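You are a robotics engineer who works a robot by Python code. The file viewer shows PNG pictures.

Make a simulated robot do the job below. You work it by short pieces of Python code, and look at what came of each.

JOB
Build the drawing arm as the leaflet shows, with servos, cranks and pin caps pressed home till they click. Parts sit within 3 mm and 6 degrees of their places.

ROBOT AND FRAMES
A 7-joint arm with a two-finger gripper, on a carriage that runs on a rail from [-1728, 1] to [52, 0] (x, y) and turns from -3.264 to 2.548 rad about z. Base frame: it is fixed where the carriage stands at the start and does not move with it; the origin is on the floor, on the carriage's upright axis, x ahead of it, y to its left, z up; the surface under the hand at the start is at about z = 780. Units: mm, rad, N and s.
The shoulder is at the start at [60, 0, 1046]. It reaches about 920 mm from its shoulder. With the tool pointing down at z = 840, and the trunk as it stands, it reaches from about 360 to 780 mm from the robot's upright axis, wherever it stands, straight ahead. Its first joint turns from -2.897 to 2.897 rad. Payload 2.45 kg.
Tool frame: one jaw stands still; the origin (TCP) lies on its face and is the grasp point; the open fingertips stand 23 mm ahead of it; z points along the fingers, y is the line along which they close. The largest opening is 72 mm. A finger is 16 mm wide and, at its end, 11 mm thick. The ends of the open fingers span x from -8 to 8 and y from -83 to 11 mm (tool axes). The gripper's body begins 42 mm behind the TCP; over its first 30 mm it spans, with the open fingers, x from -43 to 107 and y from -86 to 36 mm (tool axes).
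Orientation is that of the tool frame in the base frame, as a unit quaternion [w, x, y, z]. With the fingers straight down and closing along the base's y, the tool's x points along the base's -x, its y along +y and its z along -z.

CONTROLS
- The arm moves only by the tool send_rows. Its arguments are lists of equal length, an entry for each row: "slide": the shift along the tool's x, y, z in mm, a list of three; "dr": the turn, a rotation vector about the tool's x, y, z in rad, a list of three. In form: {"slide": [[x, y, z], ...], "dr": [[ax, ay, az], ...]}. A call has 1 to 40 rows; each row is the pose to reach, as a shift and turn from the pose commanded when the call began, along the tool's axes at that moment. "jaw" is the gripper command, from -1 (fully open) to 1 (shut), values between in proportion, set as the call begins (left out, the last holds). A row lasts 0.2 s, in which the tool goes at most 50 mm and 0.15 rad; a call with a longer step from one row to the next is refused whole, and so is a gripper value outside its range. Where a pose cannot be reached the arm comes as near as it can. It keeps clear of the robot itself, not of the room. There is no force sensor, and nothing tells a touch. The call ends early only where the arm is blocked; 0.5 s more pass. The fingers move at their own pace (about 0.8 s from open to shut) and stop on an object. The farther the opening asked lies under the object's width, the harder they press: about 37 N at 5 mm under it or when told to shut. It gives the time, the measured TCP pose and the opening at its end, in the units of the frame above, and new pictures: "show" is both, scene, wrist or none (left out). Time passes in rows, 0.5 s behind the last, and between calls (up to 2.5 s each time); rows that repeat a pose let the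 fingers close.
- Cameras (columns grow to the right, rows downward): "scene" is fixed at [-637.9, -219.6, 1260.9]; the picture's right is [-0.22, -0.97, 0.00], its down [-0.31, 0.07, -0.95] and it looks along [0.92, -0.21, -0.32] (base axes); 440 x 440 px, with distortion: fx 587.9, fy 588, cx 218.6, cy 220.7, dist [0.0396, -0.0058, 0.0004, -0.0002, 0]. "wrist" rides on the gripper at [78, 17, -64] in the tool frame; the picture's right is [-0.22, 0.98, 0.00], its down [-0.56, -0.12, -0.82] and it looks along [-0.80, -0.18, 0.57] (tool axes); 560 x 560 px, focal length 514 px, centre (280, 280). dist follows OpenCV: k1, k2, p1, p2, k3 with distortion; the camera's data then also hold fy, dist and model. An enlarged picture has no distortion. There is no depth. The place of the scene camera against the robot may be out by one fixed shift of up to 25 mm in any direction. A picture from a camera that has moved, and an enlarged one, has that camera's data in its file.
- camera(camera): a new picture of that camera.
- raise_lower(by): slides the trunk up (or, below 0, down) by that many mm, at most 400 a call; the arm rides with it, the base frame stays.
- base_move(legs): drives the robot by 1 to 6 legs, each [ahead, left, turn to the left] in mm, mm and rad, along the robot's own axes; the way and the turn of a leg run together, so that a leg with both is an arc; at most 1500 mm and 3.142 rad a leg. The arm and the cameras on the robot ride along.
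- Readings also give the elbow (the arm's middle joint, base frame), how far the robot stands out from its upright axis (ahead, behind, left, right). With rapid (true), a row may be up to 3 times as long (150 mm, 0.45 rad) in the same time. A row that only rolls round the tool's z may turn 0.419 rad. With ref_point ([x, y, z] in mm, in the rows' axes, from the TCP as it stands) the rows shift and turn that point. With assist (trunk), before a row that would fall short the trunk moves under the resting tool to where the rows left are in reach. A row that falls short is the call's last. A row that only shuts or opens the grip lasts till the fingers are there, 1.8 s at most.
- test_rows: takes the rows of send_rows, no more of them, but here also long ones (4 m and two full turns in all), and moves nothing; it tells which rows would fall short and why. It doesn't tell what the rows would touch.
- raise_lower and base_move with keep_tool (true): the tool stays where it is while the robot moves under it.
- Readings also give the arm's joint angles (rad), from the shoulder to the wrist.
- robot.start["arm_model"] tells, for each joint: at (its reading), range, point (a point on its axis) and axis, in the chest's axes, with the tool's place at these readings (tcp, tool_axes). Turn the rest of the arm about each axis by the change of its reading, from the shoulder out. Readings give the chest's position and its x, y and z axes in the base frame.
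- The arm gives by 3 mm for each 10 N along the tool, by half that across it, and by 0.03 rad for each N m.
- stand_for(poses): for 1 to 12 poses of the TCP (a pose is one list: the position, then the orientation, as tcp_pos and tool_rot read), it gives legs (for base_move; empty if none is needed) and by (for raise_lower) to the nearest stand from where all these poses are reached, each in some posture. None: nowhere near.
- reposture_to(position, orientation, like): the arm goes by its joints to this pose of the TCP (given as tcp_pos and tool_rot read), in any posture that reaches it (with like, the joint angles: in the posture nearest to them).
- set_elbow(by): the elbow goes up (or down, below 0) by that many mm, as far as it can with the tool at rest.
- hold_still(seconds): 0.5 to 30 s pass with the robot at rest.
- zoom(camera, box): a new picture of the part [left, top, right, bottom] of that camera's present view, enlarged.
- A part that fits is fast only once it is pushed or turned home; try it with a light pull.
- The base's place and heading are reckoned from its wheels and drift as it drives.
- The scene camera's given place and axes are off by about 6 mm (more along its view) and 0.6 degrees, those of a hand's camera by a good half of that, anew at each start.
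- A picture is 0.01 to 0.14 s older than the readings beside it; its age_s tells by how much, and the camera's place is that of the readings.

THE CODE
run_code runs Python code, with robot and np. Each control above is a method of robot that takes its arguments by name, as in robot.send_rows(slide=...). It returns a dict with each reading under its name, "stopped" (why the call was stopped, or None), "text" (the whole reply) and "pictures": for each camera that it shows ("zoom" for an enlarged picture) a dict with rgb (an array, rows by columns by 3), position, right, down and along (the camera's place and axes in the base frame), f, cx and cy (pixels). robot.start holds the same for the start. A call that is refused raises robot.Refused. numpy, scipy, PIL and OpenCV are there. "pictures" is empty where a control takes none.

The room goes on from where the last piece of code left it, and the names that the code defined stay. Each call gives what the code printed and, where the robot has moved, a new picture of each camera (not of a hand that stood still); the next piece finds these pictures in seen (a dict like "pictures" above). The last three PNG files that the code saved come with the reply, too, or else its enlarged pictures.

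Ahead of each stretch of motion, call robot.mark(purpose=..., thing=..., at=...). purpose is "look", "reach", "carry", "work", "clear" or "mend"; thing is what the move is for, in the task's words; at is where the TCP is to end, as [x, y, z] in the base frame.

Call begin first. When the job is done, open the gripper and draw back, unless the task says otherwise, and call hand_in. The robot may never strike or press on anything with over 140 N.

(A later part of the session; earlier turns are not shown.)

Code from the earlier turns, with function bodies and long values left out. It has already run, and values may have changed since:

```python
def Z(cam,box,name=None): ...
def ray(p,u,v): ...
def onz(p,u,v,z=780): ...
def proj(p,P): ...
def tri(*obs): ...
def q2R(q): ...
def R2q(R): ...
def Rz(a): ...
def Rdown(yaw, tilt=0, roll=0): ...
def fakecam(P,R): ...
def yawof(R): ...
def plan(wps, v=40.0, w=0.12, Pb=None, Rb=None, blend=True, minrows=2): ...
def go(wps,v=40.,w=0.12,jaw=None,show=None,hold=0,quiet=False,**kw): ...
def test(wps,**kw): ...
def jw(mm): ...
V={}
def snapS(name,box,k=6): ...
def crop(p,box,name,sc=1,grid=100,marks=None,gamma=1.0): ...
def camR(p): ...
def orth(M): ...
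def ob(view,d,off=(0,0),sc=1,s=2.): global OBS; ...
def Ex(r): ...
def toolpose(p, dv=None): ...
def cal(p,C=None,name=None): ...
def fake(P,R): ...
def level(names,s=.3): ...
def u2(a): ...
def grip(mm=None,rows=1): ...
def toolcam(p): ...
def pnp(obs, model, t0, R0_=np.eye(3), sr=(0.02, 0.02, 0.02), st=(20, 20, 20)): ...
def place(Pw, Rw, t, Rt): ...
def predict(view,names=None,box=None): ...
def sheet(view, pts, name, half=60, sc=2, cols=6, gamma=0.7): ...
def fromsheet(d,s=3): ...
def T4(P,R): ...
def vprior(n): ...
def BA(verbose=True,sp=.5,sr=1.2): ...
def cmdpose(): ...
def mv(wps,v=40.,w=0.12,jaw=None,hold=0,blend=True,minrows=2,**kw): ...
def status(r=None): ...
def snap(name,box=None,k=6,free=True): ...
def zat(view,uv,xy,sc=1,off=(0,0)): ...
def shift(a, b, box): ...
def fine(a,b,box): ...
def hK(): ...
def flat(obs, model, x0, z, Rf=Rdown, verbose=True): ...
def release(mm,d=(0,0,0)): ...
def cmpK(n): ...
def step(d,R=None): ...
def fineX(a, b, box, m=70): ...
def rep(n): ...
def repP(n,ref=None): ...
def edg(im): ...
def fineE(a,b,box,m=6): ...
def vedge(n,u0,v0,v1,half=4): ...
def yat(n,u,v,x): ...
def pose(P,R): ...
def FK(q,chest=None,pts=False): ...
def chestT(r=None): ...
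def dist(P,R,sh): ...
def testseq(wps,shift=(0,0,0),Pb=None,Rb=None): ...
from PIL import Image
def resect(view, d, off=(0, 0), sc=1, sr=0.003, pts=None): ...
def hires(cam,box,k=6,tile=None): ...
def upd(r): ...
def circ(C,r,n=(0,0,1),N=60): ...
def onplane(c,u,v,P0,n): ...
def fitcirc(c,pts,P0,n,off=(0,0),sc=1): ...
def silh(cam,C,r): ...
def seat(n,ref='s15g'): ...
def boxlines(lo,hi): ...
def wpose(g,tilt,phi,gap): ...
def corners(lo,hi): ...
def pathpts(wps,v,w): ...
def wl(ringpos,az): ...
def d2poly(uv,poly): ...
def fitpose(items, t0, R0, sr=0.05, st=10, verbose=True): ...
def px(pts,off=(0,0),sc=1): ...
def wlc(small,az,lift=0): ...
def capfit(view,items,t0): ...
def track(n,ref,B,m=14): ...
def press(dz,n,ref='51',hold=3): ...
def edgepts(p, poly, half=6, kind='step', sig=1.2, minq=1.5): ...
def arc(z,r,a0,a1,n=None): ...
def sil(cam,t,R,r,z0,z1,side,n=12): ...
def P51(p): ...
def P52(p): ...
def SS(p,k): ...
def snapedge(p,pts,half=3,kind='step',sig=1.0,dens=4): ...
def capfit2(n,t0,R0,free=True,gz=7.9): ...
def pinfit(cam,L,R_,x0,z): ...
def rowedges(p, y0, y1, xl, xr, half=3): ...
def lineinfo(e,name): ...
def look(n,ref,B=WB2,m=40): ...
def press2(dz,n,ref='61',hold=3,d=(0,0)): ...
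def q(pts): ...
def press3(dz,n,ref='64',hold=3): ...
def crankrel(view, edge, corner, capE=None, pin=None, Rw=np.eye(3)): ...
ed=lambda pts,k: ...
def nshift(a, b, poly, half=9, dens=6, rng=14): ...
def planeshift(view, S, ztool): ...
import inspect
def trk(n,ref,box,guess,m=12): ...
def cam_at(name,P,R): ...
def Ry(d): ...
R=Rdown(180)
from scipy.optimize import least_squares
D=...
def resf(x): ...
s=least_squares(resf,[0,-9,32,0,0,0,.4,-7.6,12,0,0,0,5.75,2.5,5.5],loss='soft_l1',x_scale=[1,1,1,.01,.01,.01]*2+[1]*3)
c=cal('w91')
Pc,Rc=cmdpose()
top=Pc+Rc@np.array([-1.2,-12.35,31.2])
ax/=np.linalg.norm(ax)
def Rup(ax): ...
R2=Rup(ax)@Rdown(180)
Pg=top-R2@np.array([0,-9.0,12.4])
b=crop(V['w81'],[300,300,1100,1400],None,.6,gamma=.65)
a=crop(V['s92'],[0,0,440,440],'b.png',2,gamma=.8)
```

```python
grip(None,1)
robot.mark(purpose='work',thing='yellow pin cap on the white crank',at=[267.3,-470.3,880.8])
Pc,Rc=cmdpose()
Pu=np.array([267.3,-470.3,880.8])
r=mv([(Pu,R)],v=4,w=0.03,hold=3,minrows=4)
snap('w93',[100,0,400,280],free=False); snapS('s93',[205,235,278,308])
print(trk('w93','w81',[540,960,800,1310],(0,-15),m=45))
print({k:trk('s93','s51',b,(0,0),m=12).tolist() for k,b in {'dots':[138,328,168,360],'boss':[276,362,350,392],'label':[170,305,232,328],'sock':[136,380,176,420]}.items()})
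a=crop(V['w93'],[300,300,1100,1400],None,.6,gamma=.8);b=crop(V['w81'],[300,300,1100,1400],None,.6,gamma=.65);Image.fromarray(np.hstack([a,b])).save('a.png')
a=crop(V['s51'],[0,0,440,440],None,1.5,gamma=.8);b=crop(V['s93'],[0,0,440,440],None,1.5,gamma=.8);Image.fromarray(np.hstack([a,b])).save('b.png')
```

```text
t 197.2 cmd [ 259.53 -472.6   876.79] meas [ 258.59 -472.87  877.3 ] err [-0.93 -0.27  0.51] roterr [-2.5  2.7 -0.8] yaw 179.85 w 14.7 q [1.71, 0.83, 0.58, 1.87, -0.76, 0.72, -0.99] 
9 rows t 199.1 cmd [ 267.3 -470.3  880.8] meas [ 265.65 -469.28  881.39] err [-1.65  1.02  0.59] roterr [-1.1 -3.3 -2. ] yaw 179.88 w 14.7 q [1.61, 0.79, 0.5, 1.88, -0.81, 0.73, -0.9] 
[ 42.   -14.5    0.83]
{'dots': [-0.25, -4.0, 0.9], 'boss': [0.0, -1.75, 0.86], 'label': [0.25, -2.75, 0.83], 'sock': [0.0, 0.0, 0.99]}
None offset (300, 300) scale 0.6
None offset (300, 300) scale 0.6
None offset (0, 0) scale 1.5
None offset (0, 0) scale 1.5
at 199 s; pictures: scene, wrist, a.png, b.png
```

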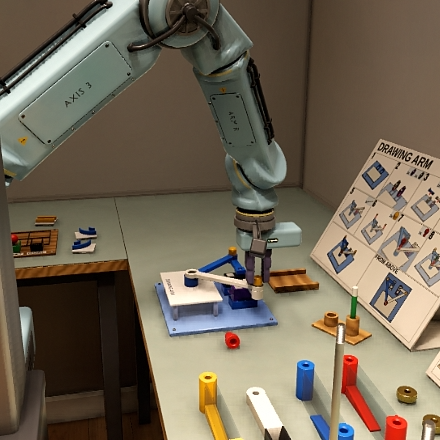

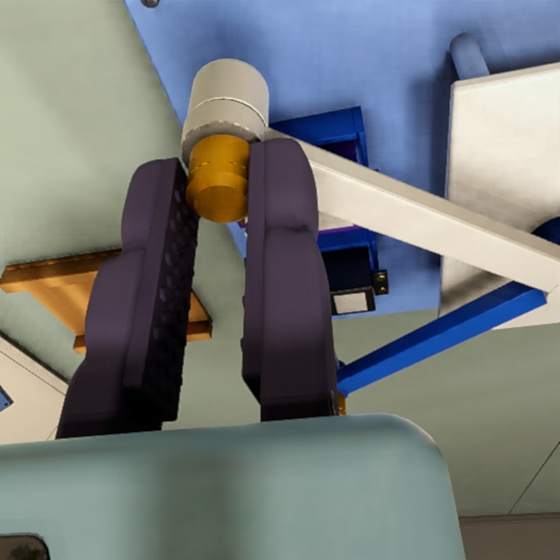

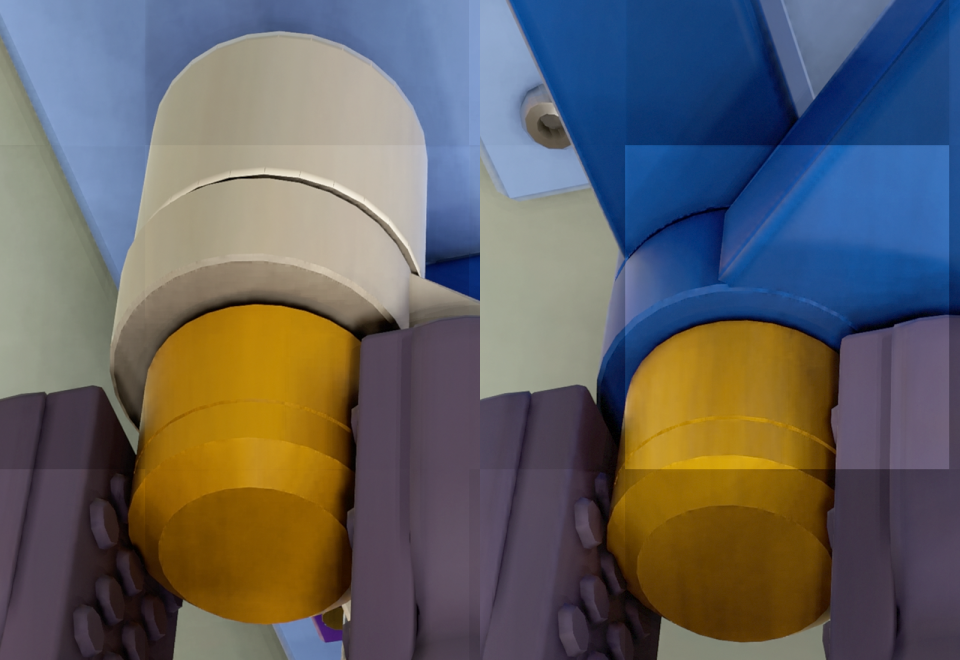

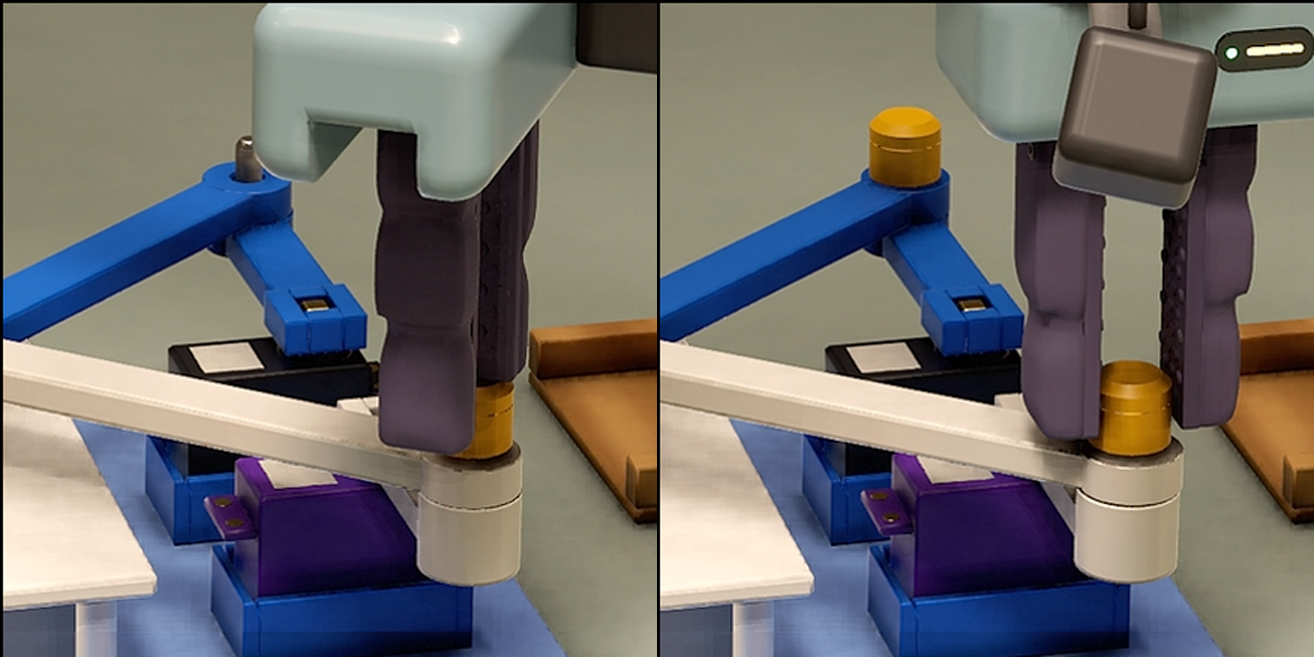

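```python
r=mv([(np.array([267.7,-470.3,879.2]),R),(np.array([270.0,-470.3,872.3]),R)],v=4,hold=3,minrows=2)
snap('w94',[100,0,400,280],free=False); snapS('s94',[205,235,278,308])
WT={'dots':[138,328,168,360],'boss':[276,362,350,392],'label':[170,305,232,328]}
print({k:trk('s94','s51',b,(0,0),m=12).tolist() for k,b in WT.items()})
print({k:trk('s94','s93',b,(0,0),m=14).tolist() for k,b in {'cap':[296,238,338,282],'boss':[276,362,350,392],'link':[280,316,350,342]}.items()})
a=crop(V['w93'],[300,300,1100,1400],None,.6,gamma=.8);b=crop(V['w94'],[300,300,1100,1400],None,.6,gamma=.8);Image.fromarray(np.hstack([a,b])).save('a.png')
a=crop(V['s93'],[0,0,440,440],None,1.5,gamma=.8);b=crop(V['s94'],[0,0,440,440],None,1.5,gamma=.8);Image.fromarray(np.hstack([a,b])).save('b.png')
```

```text
7 rows t 200.6 cmd [ 270.  -470.3  872.3] meas [ 265.42 -470.13  878.34] err [-4.58  0.17  6.04] roterr [-4.6  4.2 -6.8] yaw 179.61 w 14.7 q [1.59, 0.8, 0.49, 1.88, -0.82, 0.72, -0.88] 
{'dots': [0.5, 0.25, 0.83], 'boss': [1.75, 5.0, 0.85], 'label': [1.0, 1.0, 0.77]}
{'cap': [2.0, 11.25, 0.98], 'boss': [1.75, 6.75, 0.98], 'link': [2.25, 7.5, 0.93]}
None offset (300, 300) scale 0.6
None offset (300, 300) scale 0.6
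None offset (0, 0) scale 1.5
None offset (0, 0) scale 1.5
at 201 s; pictures: scene, wrist, a.png, b.png
```

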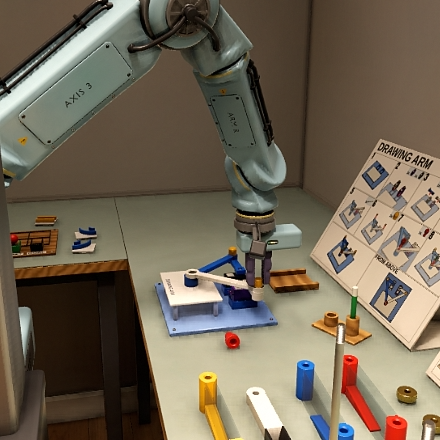

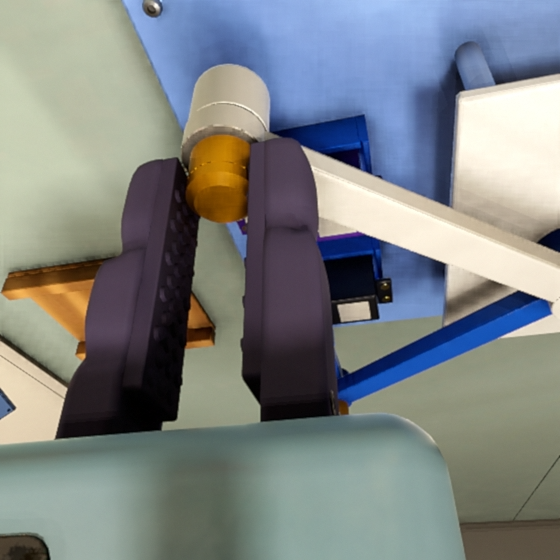

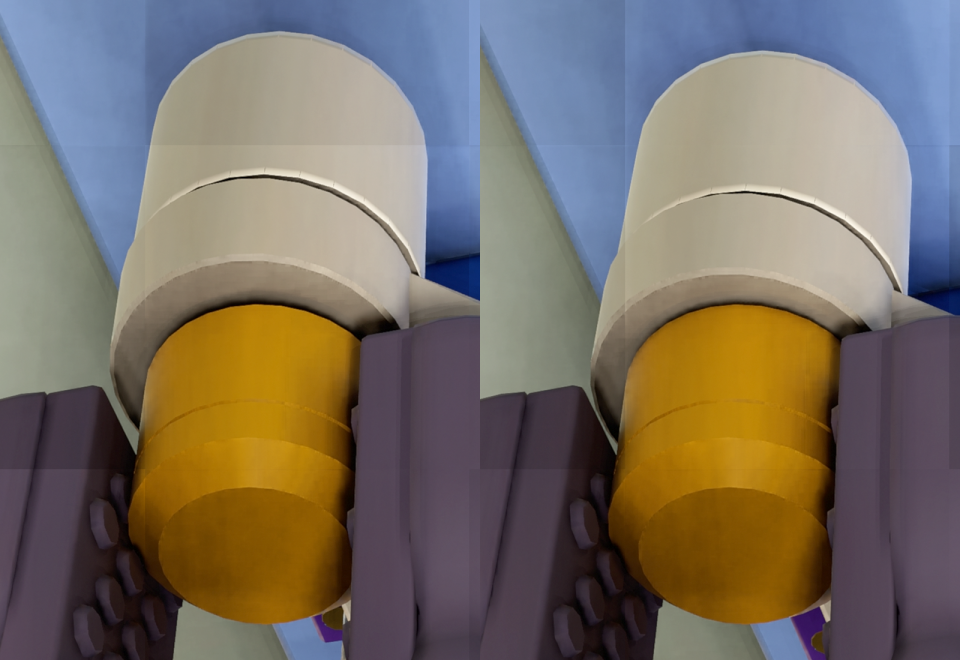

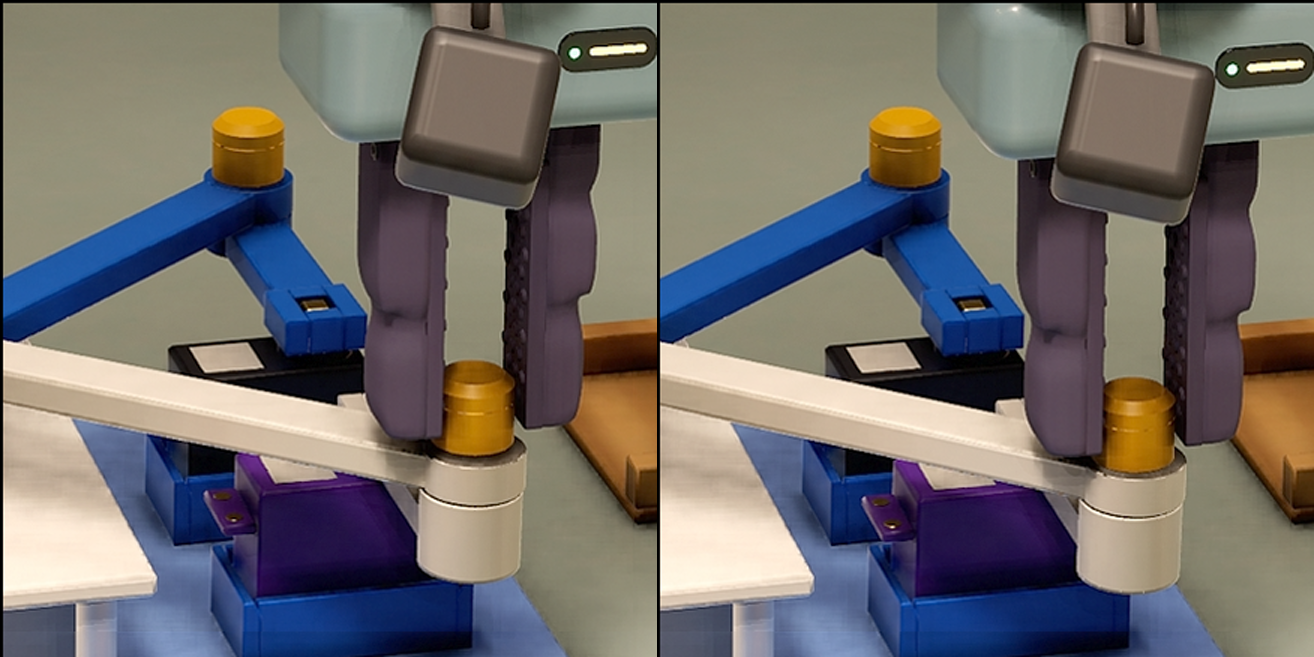

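```python
robot.mark(purpose='work',thing='yellow pin cap on the white crank (light pull)',at=[267.5,-470.3,882.5])
r=mv([(np.array([267.7,-470.3,879.4]),R)],v=6,hold=1,minrows=2)
snapS('s95',[205,235,278,308])
WT2={'cap':[296,238,338,282],'boss':[276,362,350,392],'link':[280,316,350,342]}
print({k:trk('s95','s51',b,(0,0),m=12).tolist() for k,b in WT.items()})
print({k:trk('s95','s93',b,(0,0),m=14).tolist() for k,b in WT2.items()})
seat('s95')
a=crop(V['s93'],[0,0,440,440],None,1.5,gamma=.8);b=crop(V['s95'],[0,0,440,440],None,1.5,gamma=.8);Image.fromarray(np.hstack([a,b])).save('b.png')
```

```text
4 rows t 201.5 cmd [ 267.7 -470.3  879.4] meas [ 266.7  -469.36  879.42] err [-1.    0.94  0.02] roterr [ 1.6 -0.6 -3.7] yaw 179.79 w 14.7 q [1.6, 0.79, 0.5, 1.88, -0.81, 0.73, -0.9] 
{'dots': [-0.5, -0.75, 0.94], 'boss': [-0.25, -2.5, 0.86], 'label': [-0.5, -0.75, 0.92]}
{'cap': [-1.0, 3.25, 0.98], 'boss': [-0.25, -0.75, 0.99], 'link': [-1.5, -1.25, 0.83]}
K {'dots': [-20.0, 13.65, 0.34], 'tab': [-5.23, 13.32, 0.31], 'label': [0.19, -0.04, 0.85], 'sock': [0.07, -0.04, 0.96]}
P {'dots': [-0.03, -0.27, 0.7], 'tab': [-0.23, -0.12, 0.76], 'label': [20.0, 20.0, 0.58], 'corner': [-0.5, -0.97, 0.6], 'sock': [-0.02, 0.1, 0.97]}
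None offset (0, 0) scale 1.5
None offset (0, 0) scale 1.5
at 202 s; pictures: scene, wrist, b.png
```

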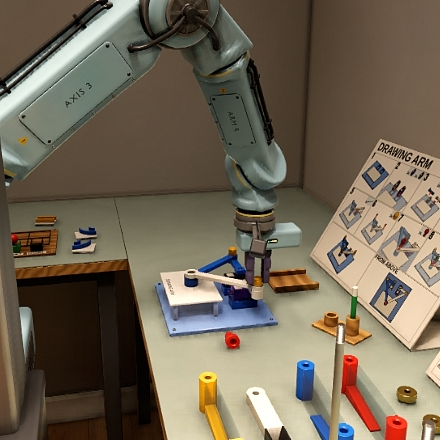

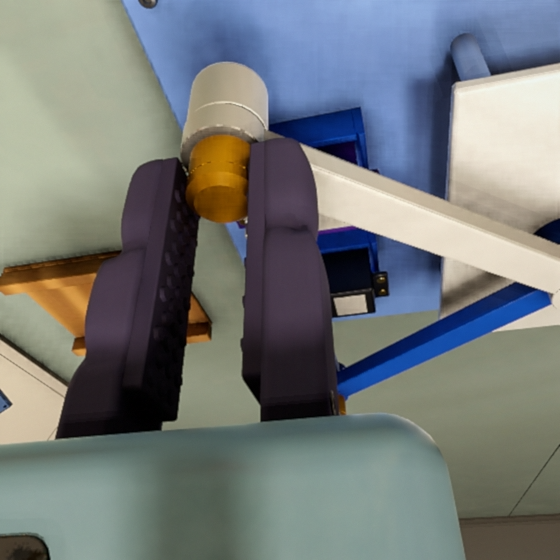

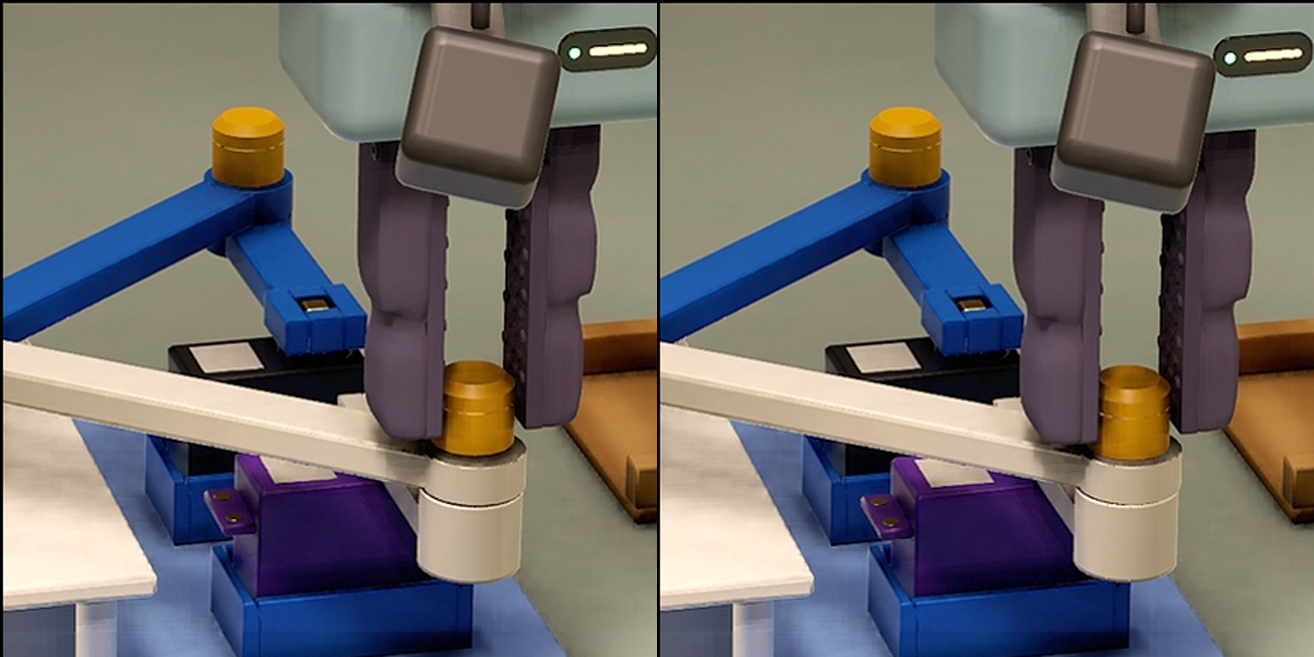

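```python
r=mv([(np.array([267.5,-470.4,880.4]),R)],v=3,hold=2,minrows=2)
snapS('s96',[205,235,278,308])
print({k:trk('s96','s51',b,(0,0),m=12).tolist() for k,b in WT.items()})
print({k:trk('s96','s93',b,(0,0),m=14).tolist() for k,b in WT2.items()})
seat('s96')
print([k for k in V if k.startswith('s') and V[k]['rgb'].shape==V['s51']['rgb'].shape and abs(V[k]['cy']-V['s51']['cy'])<1])
a=crop(V['s95'],[0,0,440,440],None,1.5,gamma=.8);b=crop(V['s96'],[0,0,440,440],None,1.5,gamma=.8);Image.fromarray(np.hstack([a,b])).save('b.png')
```

```text
4 rows t 202.4 cmd [ 267.5 -470.4  880.4] meas [ 266.56 -469.34  879.38] err [-0.94  1.06 -1.02] roterr [ 1.3 -2.2 -2.9] yaw 179.83 w 14.7 q [1.6, 0.79, 0.5, 1.88, -0.81, 0.72, -0.9] 
{'dots': [-0.25, -0.5, 0.93], 'boss': [-0.25, -2.25, 0.86], 'label': [-0.5, -0.75, 0.92]}
{'cap': [-1.0, 3.5, 0.98], 'boss': [-0.25, -0.5, 0.99], 'link': [-1.25, -0.75, 0.82]}
K {'dots': [-20.0, 13.87, 0.34], 'tab': [-4.24, 13.93, 0.31], 'label': [0.2, -0.05, 0.86], 'sock': [0.06, -0.03, 0.96]}
P {'dots': [0.02, -0.15, 0.72], 'tab': [-0.18, -0.07, 0.78], 'label': [20.0, 20.0, 0.57], 'corner': [-0.2, -1.12, 0.65], 'sock': [-0.01, 0.09, 0.97]}
['s15g', 's16a', 's16b', 's17', 's18a', 's18b', 's19a', 's20a', 's20b', 's20c', 's21', 's22', 's23a', 's23b', 's26', 's34', 's35', 's36', 's37g', 's42g', 's43g', 's44g', 's45g', 's49', 's50', 's51', 's52', 's53', 's54', 's55g', 's57g', 's59g', 's91', 's92', 's93', 's94', 's95', 's96']
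None offset (0, 0) scale 1.5
None offset (0, 0) scale 1.5
at 202 s; pictures: scene, wrist, b.png
```

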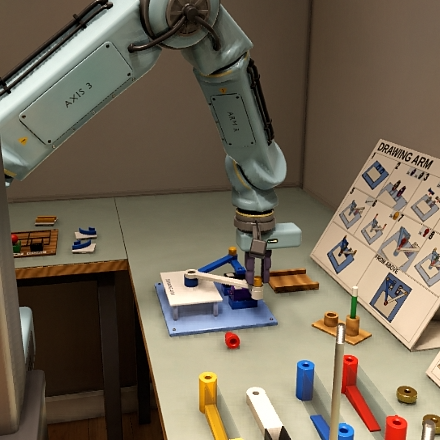

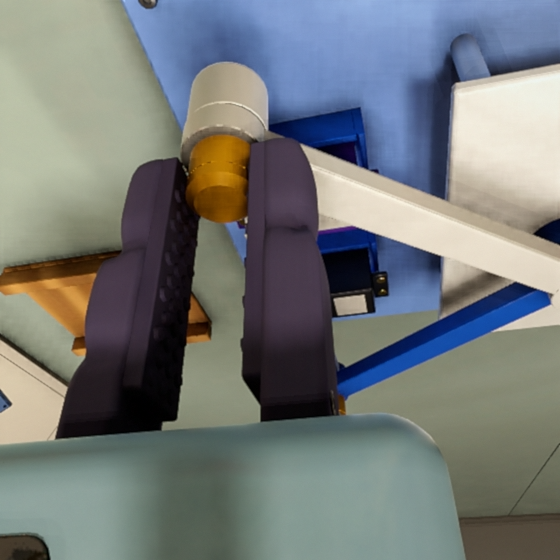

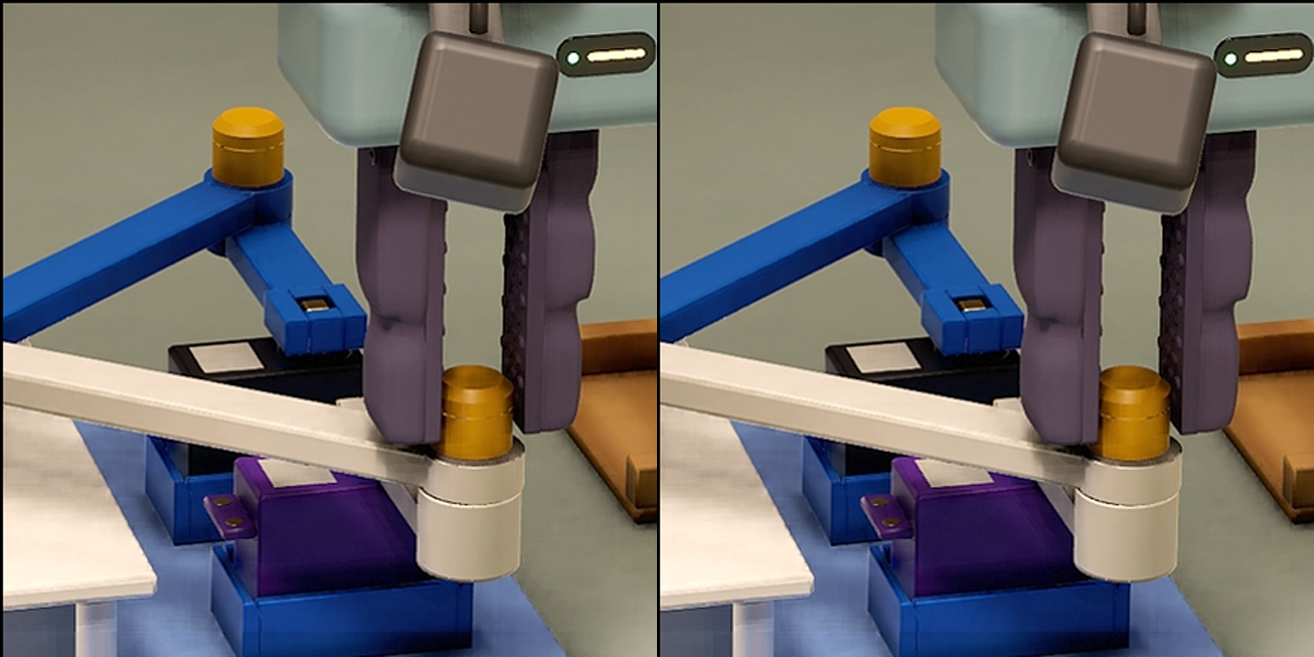

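```python
BX={'dots':[138,328,168,360],'post':[276,362,350,392],'servo_edge':[152,335,185,398],'label':[170,305,232,328]}
for n in ['s26','s34','s35','s36','s37g','s42g','s43g','s44g','s45g','s49','s50','s51','s93','s94','s95','s96']:
    print(n,{k:fineE('s45g',n,b,12).round(2).tolist() for k,b in BX.items()})
a=crop(V['s45g'],[0,0,440,440],None,1.5,gamma=.8);b=crop(V['s96'],[0,0,440,440],None,1.5,gamma=.8);Image.fromarray(np.hstack([a,b])).save('b.png')
```

```text
s26 {'dots': [-0.04, -0.04, 0.87], 'post': [2.9, -12.0, 0.2], 'servo_edge': [-0.06, -0.01, 0.84], 'label': [0.02, 0.09, 0.55]}
s34 {'dots': [0.02, -0.05, 0.83], 'post': [12.0, -12.0, 0.24], 'servo_edge': [-0.02, 0.02, 0.8], 'label': [0.02, 0.12, 0.58]}
s35 {'dots': [0.01, -0.04, 0.83], 'post': [12.0, -12.0, 0.25], 'servo_edge': [-0.03, 0.03, 0.8], 'label': [0.01, 0.13, 0.58]}
s36 {'dots': [0.01, -0.04, 0.83], 'post': [12.0, -12.0, 0.24], 'servo_edge': [-0.02, 0.02, 0.8], 'label': [0.01, 0.12, 0.59]}
s37g {'dots': [-0.01, -0.02, 0.85], 'post': [12.0, -12.0, 0.25], 'servo_edge': [-0.03, 0.05, 0.84], 'label': [-0.02, 0.1, 0.57]}
s42g {'dots': [0.01, 0.02, 0.89], 'post': [11.04, -12.0, 0.25], 'servo_edge': [0.0, 0.01, 0.87], 'label': [0.02, 0.0, 0.6]}
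s43g {'dots': [0.0, -0.01, 0.97], 'post': [11.15, -12.0, 0.23], 'servo_edge': [0.03, -0.04, 0.97], 'label': [0.1, -0.14, 0.63]}
s44g {'dots': [-0.01, -0.02, 0.97], 'post': [11.14, -12.0, 0.22], 'servo_edge': [0.04, -0.06, 0.97], 'label': [-0.01, 0.0, 0.73]}
s45g {'dots': [-0.0, -0.03, 1.0], 'post': [-0.0, 0.02, 1.0], 'servo_edge': [0.0, 0.0, 1.0], 'label': [0.0, 0.0, 1.0]}
s49 {'dots': [-0.03, -0.02, 0.92], 'post': [11.29, -12.0, 0.18], 'servo_edge': [-0.01, -0.04, 0.97], 'label': [-0.07, -0.06, 0.73]}
s50 {'dots': [-0.02, -0.01, 0.95], 'post': [10.08, 10.48, 0.14], 'servo_edge': [0.01, -0.03, 0.98], 'label': [0.0, -0.03, 0.73]}
s51 {'dots': [-0.01, -0.02, 0.96], 'post': [11.29, -12.0, 0.16], 'servo_edge': [0.01, -0.02, 0.98], 'label': [0.01, -0.03, 0.73]}
s93 {'dots': [-0.25, -3.85, 0.86], 'post': [12.0, -12.0, 0.16], 'servo_edge': [-0.81, -3.23, 0.74], 'label': [-0.16, -3.53, 0.65]}
s94 {'dots': [0.49, -0.21, 0.77], 'post': [12.0, -12.0, 0.13], 'servo_edge': [0.28, 0.35, 0.84], 'label': [0.96, 0.89, 0.67]}
s95 {'dots': [-0.66, -0.95, 0.85], 'post': [11.21, -12.0, 0.14], 'servo_edge': [-0.34, -0.57, 0.9], 'label': [-0.67, -1.01, 0.67]}
s96 {'dots': [-0.11, -0.28, 0.86], 'post': [11.32, -12.0, 0.15], 'servo_edge': [-0.11, -0.43, 0.91], 'label': [-0.7, -0.89, 0.67]}
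None offset (0, 0) scale 1.5
None offset (0, 0) scale 1.5
at 202 s; pictures: b.png
```

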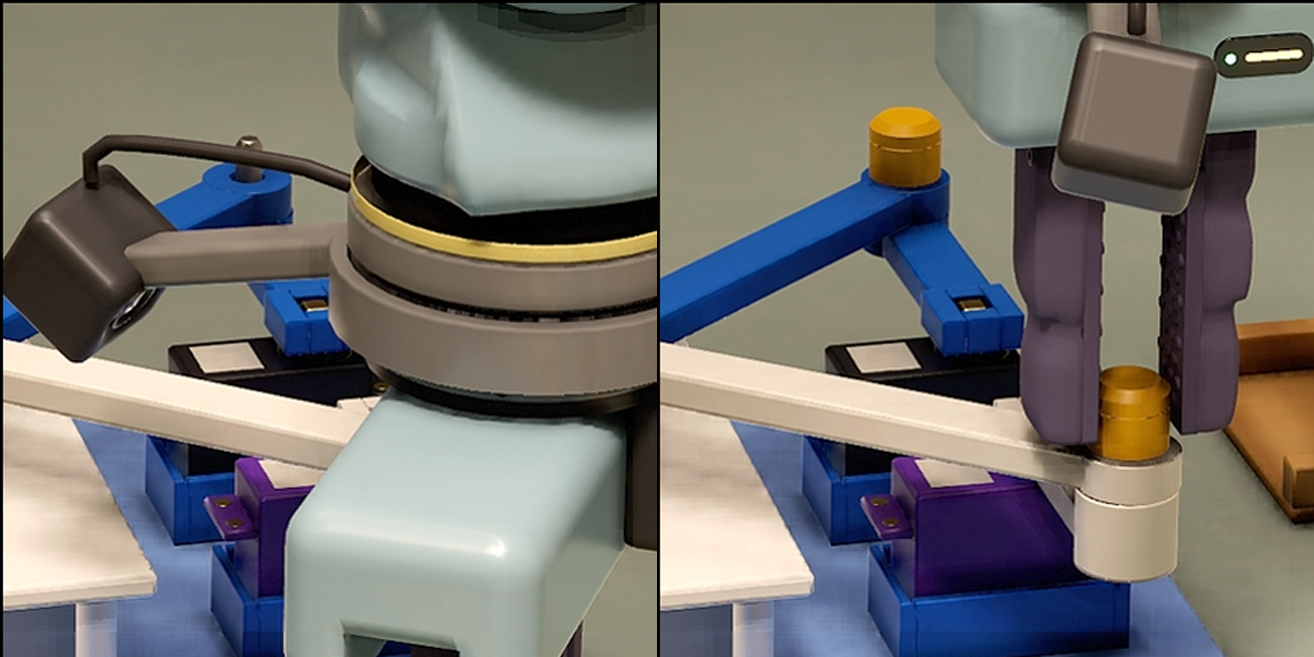

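```python
r=mv([(np.array([267.3,-470.5,884.0]),R)],v=5,hold=1,minrows=2)
snapS('s97',[205,235,278,308])
print({k:trk('s97','s51',b,(0,-8),m=12).tolist() for k,b in WT.items()})
print({k:trk('s97','s93',b,(0,-6),m=14).tolist() for k,b in WT2.items()})
a=crop(V['s96'],[0,0,440,440],None,1.5,gamma=.8);b=crop(V['s97'],[0,0,440,440],None,1.5,gamma=.8);Image.fromarray(np.hstack([a,b])).save('b.png')
```

```text
4 rows t 203.3 cmd [ 267.3 -470.5  884. ] meas [ 266.58 -469.89  883.04] err [-0.72  0.61 -0.96] roterr [-1.9 -1.6 -4.2] yaw 179.76 w 14.7 q [1.61, 0.79, 0.5, 1.88, -0.8, 0.73, -0.9] 
{'dots': [0.0, -10.0, 0.9], 'boss': [0.25, -12.75, 0.83], 'label': [-0.25, -10.25, 0.89]}
{'cap': [-0.5, -7.0, 0.98], 'boss': [0.0, -11.0, 0.96], 'link': [-1.0, -11.25, 0.9]}
None offset (0, 0) scale 1.5
None offset (0, 0) scale 1.5
at 203 s; pictures: scene, wrist, b.png
```

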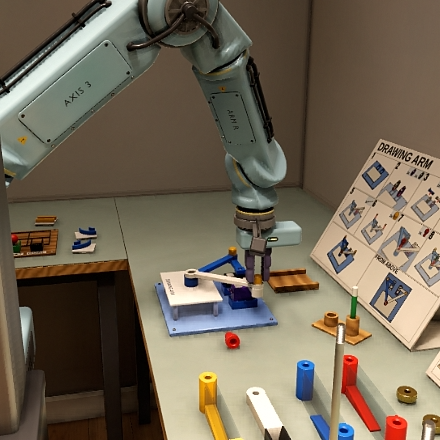

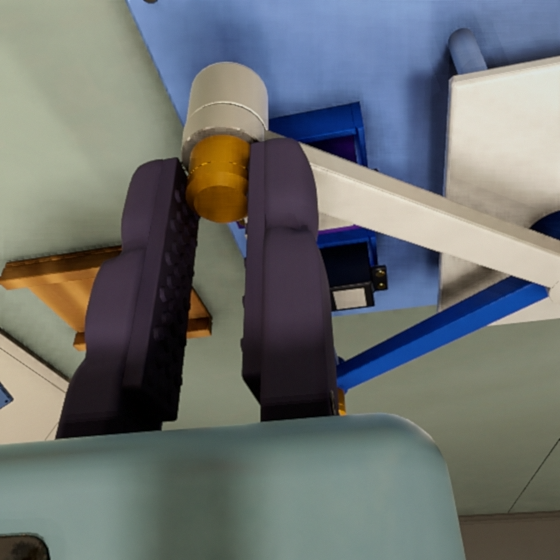

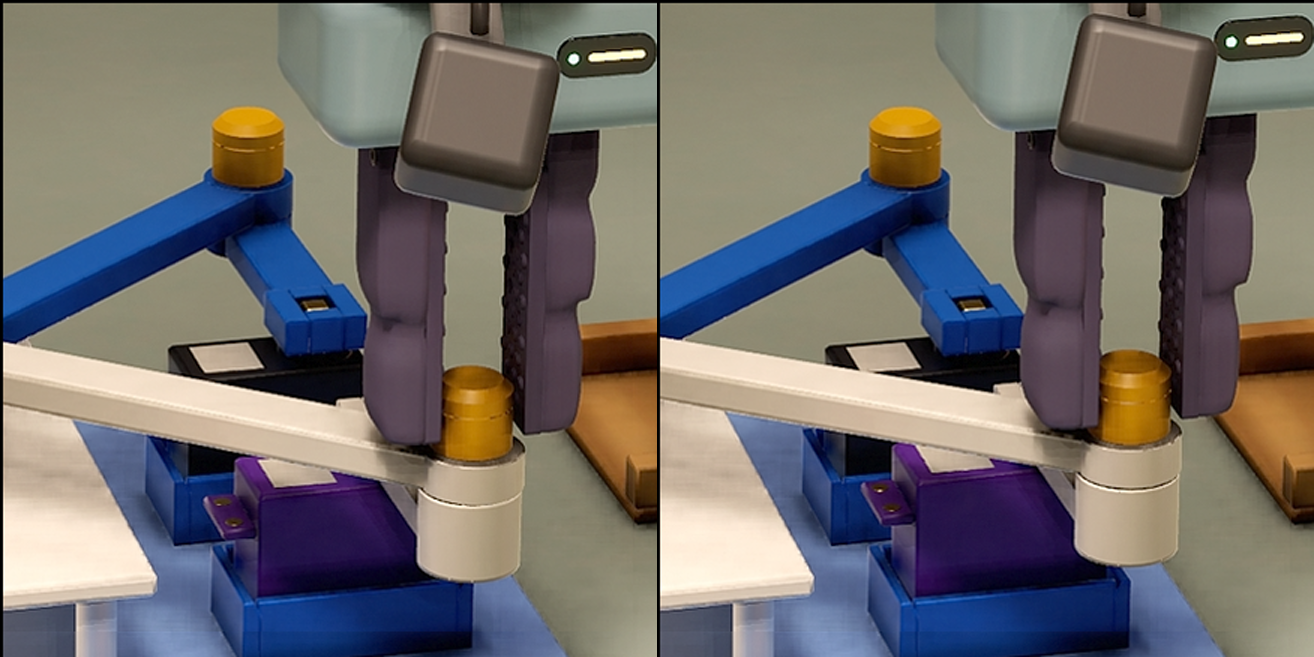

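```python
robot.mark(purpose='mend',thing='purple servo (lift clear and set back to press it home again)',at=[267.3,-470.5,881.2])
r=mv([(np.array([267.3,-470.5,904.8]),R)],v=14,hold=0,minrows=2)
r=mv([(np.array([267.3,-470.5,896.8]),R)],v=14,hold=2,minrows=2)
snapS('s98',[205,235,278,308]); snapS('t98',[165,215,290,325]); snap('w98',[100,0,400,280],free=True)
print({k:trk('s98','s97',b,(0,-40),m=12).tolist() for k,b in {'dots':[138,318,168,350],'boss':[276,350,350,380],'label':[170,295,232,318],'cap':[296,231,338,275]}.items()})
a=crop(V['t98'],[0,0,750,660],'b.png',1.6,gamma=.8)
```

```text
3 rows t 204.3 cmd [ 267.3 -470.5  904.8] meas [ 265.8  -469.77  904.51] err [-1.5   0.73 -0.29] roterr [ 1.6 -0.4 -2.6] yaw 179.85 w 14.7 q [1.62, 0.75, 0.52, 1.88, -0.78, 0.78, -0.94] 
5 rows t 205.4 cmd [ 267.3 -470.5  896.8] meas [ 266.45 -470.36  897.87] err [-0.85  0.14  1.07] roterr [ 0.4 -0.5 -4. ] yaw 179.77 w 14.7 q [1.61, 0.76, 0.52, 1.88, -0.79, 0.76, -0.93] 
{'dots': [1.25, -40.25, 0.58], 'boss': [1.75, -42.5, 0.96], 'label': [1.25, -40.75, 0.93], 'cap': [2.0, -43.0, 0.98]}
b.png offset (0, 0) scale 1.6
at 205 s; pictures: scene, wrist, b.png
```

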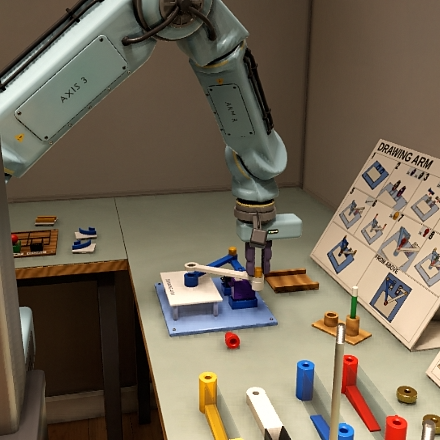

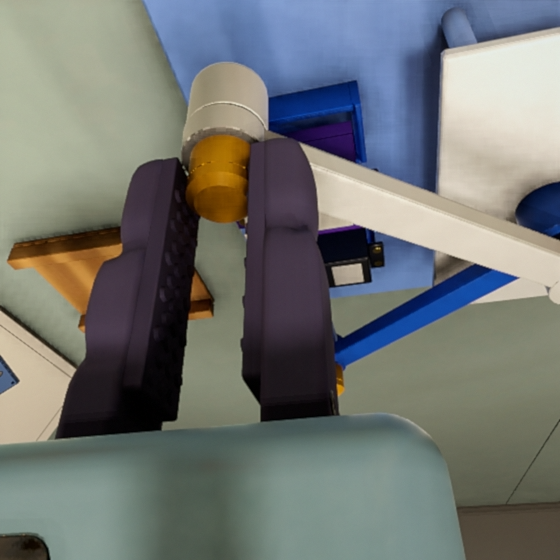

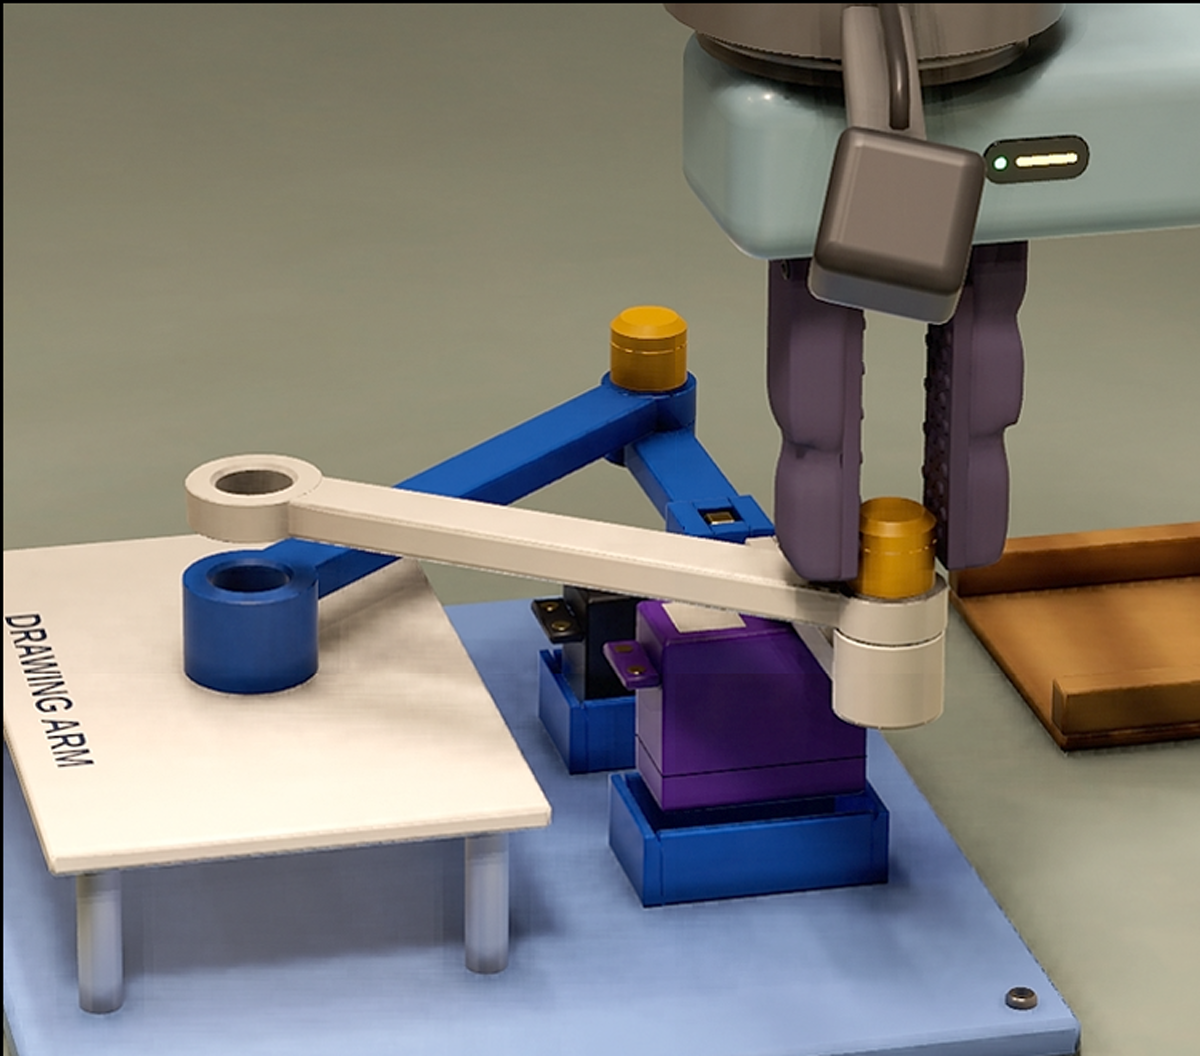

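```python
r=mv([(np.array([267.3,-470.3,891.0]),R)],v=8,hold=0,minrows=2)
snapS('s99',[205,235,278,308])
g={k:trk('s99','s97',b,(0,-22),m=12) for k,b in {'boss':[276,350,350,380],'label':[170,295,232,318],'cap':[296,231,338,275]}.items()};print(g)
if abs(g['label'][1]-g['boss'][1])<2.5:
    r=mv([(np.array([267.3,-470.3,880.4]),R)],v=12,hold=2,minrows=2)
snapS('s100',[205,235,278,308]); snapS('t100',[165,215,290,325])
print({k:trk('s100','s51',b,(0,0),m=12).tolist() for k,b in WT.items()})
a=crop(V['t100'],[0,0,750,660],'b.png',1.6,gamma=.8)
```

```text
3 rows t 206.4 cmd [ 267.3 -470.3  891. ] meas [ 266.41 -470.24  890.77] err [-0.89  0.06 -0.23] roterr [-1.6 -2.5 -4.4] yaw 179.75 w 14.7 q [1.61, 0.77, 0.51, 1.88, -0.79, 0.75, -0.92] 
{'boss': array([  2.25, -24.25,   0.96]), 'label': array([  1.5 , -23.5 ,   0.97]), 'cap': array([  2.25, -24.5 ,   0.97])}
5 rows t 207.5 cmd [ 267.3 -470.3  880.4] meas [ 266.38 -470.38  880.72] err [-0.92 -0.08  0.32] roterr [-0.9 -1.5 -3.5] yaw 179.80 w 14.7 q [1.6, 0.79, 0.49, 1.88, -0.8, 0.72, -0.9] 
{'dots': [-0.25, -3.75, 0.88], 'boss': [0.0, -5.25, 0.85], 'label': [-0.25, -3.75, 0.91]}
b.png offset (0, 0) scale 1.6
at 208 s; pictures: scene, wrist, b.png
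```

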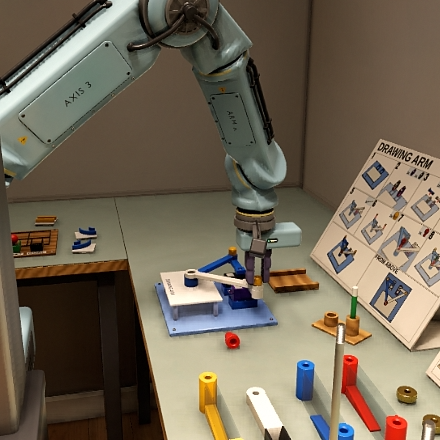

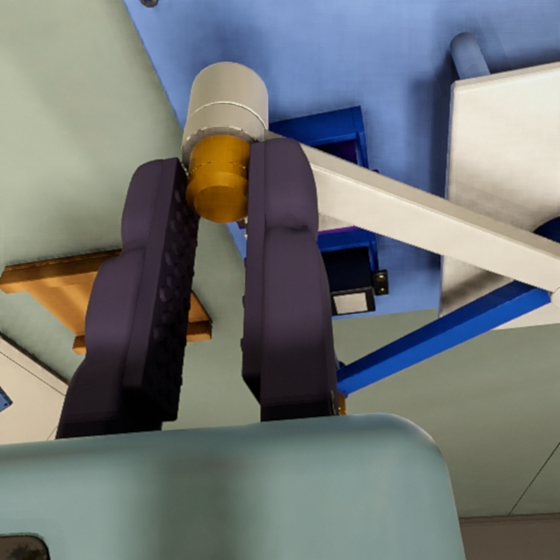

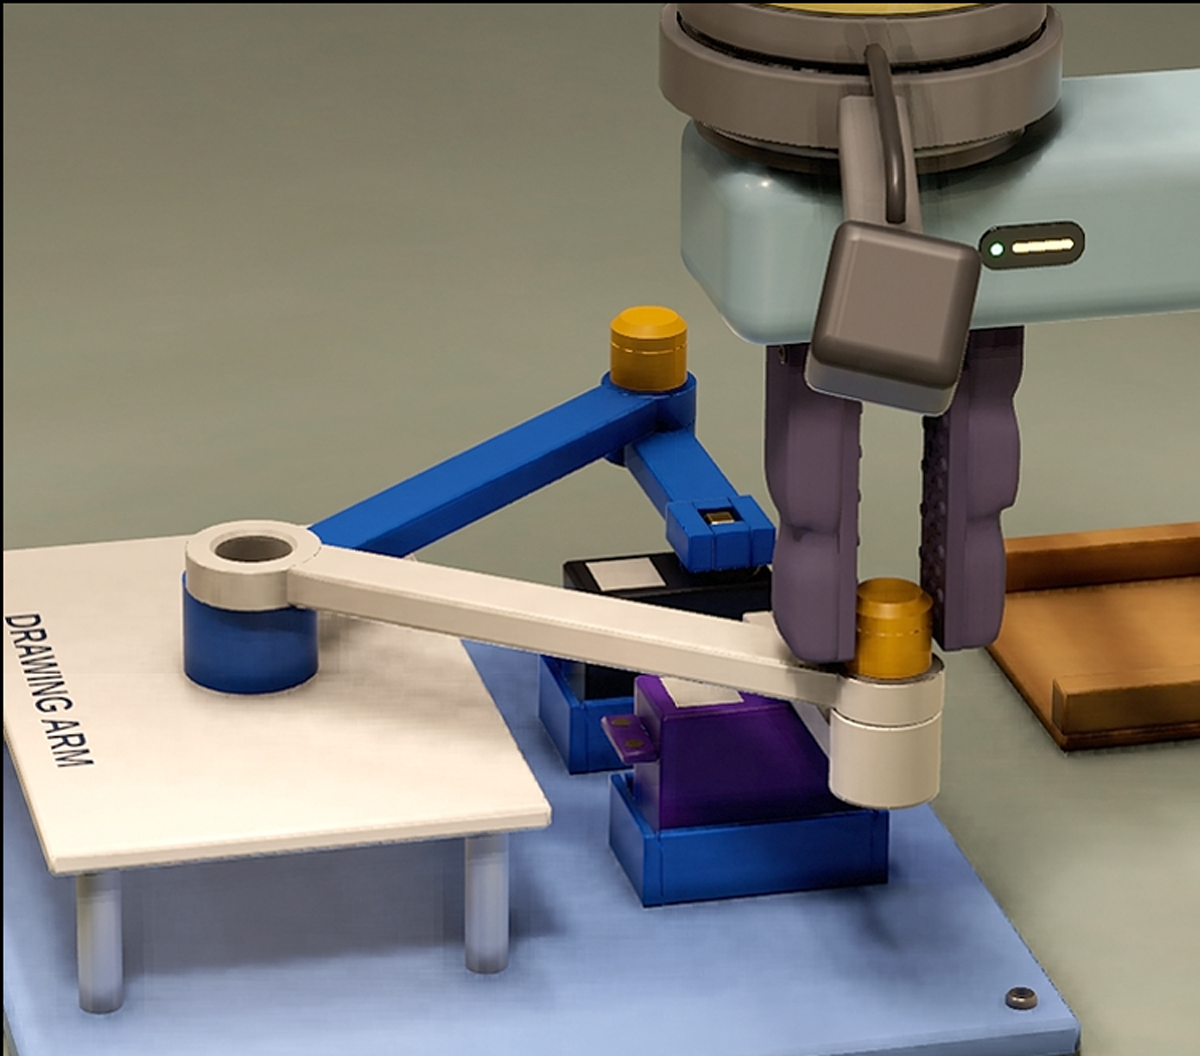

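```python
robot.mark(purpose='mend',thing='purple servo (press home with the fingertip)',at=[322.0,-465.5,843.0])
release(30,(0,1.1,0.5))
r=mv([(np.array([280.,-467.0,884.]),R),(np.array([310.,-465.5,883.]),R),(np.array([321.0,-465.5,872.]),R),(np.array([321.0,-465.5,854.5]),R)],v=35,hold=1)
snapS('s101',[205,235,278,308]); snap('w101',[100,0,400,280],free=True)
print({k:trk('s101','s51',b,(0,0),m=14).tolist() for k,b in WT.items()})
a=crop(V['s101'],[0,0,440,440],'b.png',2,gamma=.8)
b=crop(V['w101'],[0,0,1800,1680],'a.png',.55,gamma=.75)
```

```text
t 208.0 cmd [ 267.3 -469.2  880.9] meas [ 266.71 -469.16  880.84] err [-0.59  0.04 -0.06] roterr [ 0.8 -0.9 -4.4] yaw 179.75 w 29.9 q [1.6, 0.79, 0.49, 1.89, -0.8, 0.72, -0.9] 
5 rows t 209.2 cmd [ 321.  -465.5  854.5] meas [ 319.94 -465.43  853.72] err [-1.06  0.07 -0.78] roterr [ 1.3 -1.9 -4. ] yaw 179.77 w 29.9 q [1.46, 0.86, 0.45, 1.83, -0.8, 0.7, -0.8] 
{'dots': [0.0, -2.0, 0.75], 'boss': [0.75, 14.0, 0.77], 'label': [1.0, 1.75, 0.65]}
b.png offset (0, 0) scale 2
a.png offset (0, 0) scale 0.55
at 209 s; pictures: scene, wrist, b.png, a.png
```

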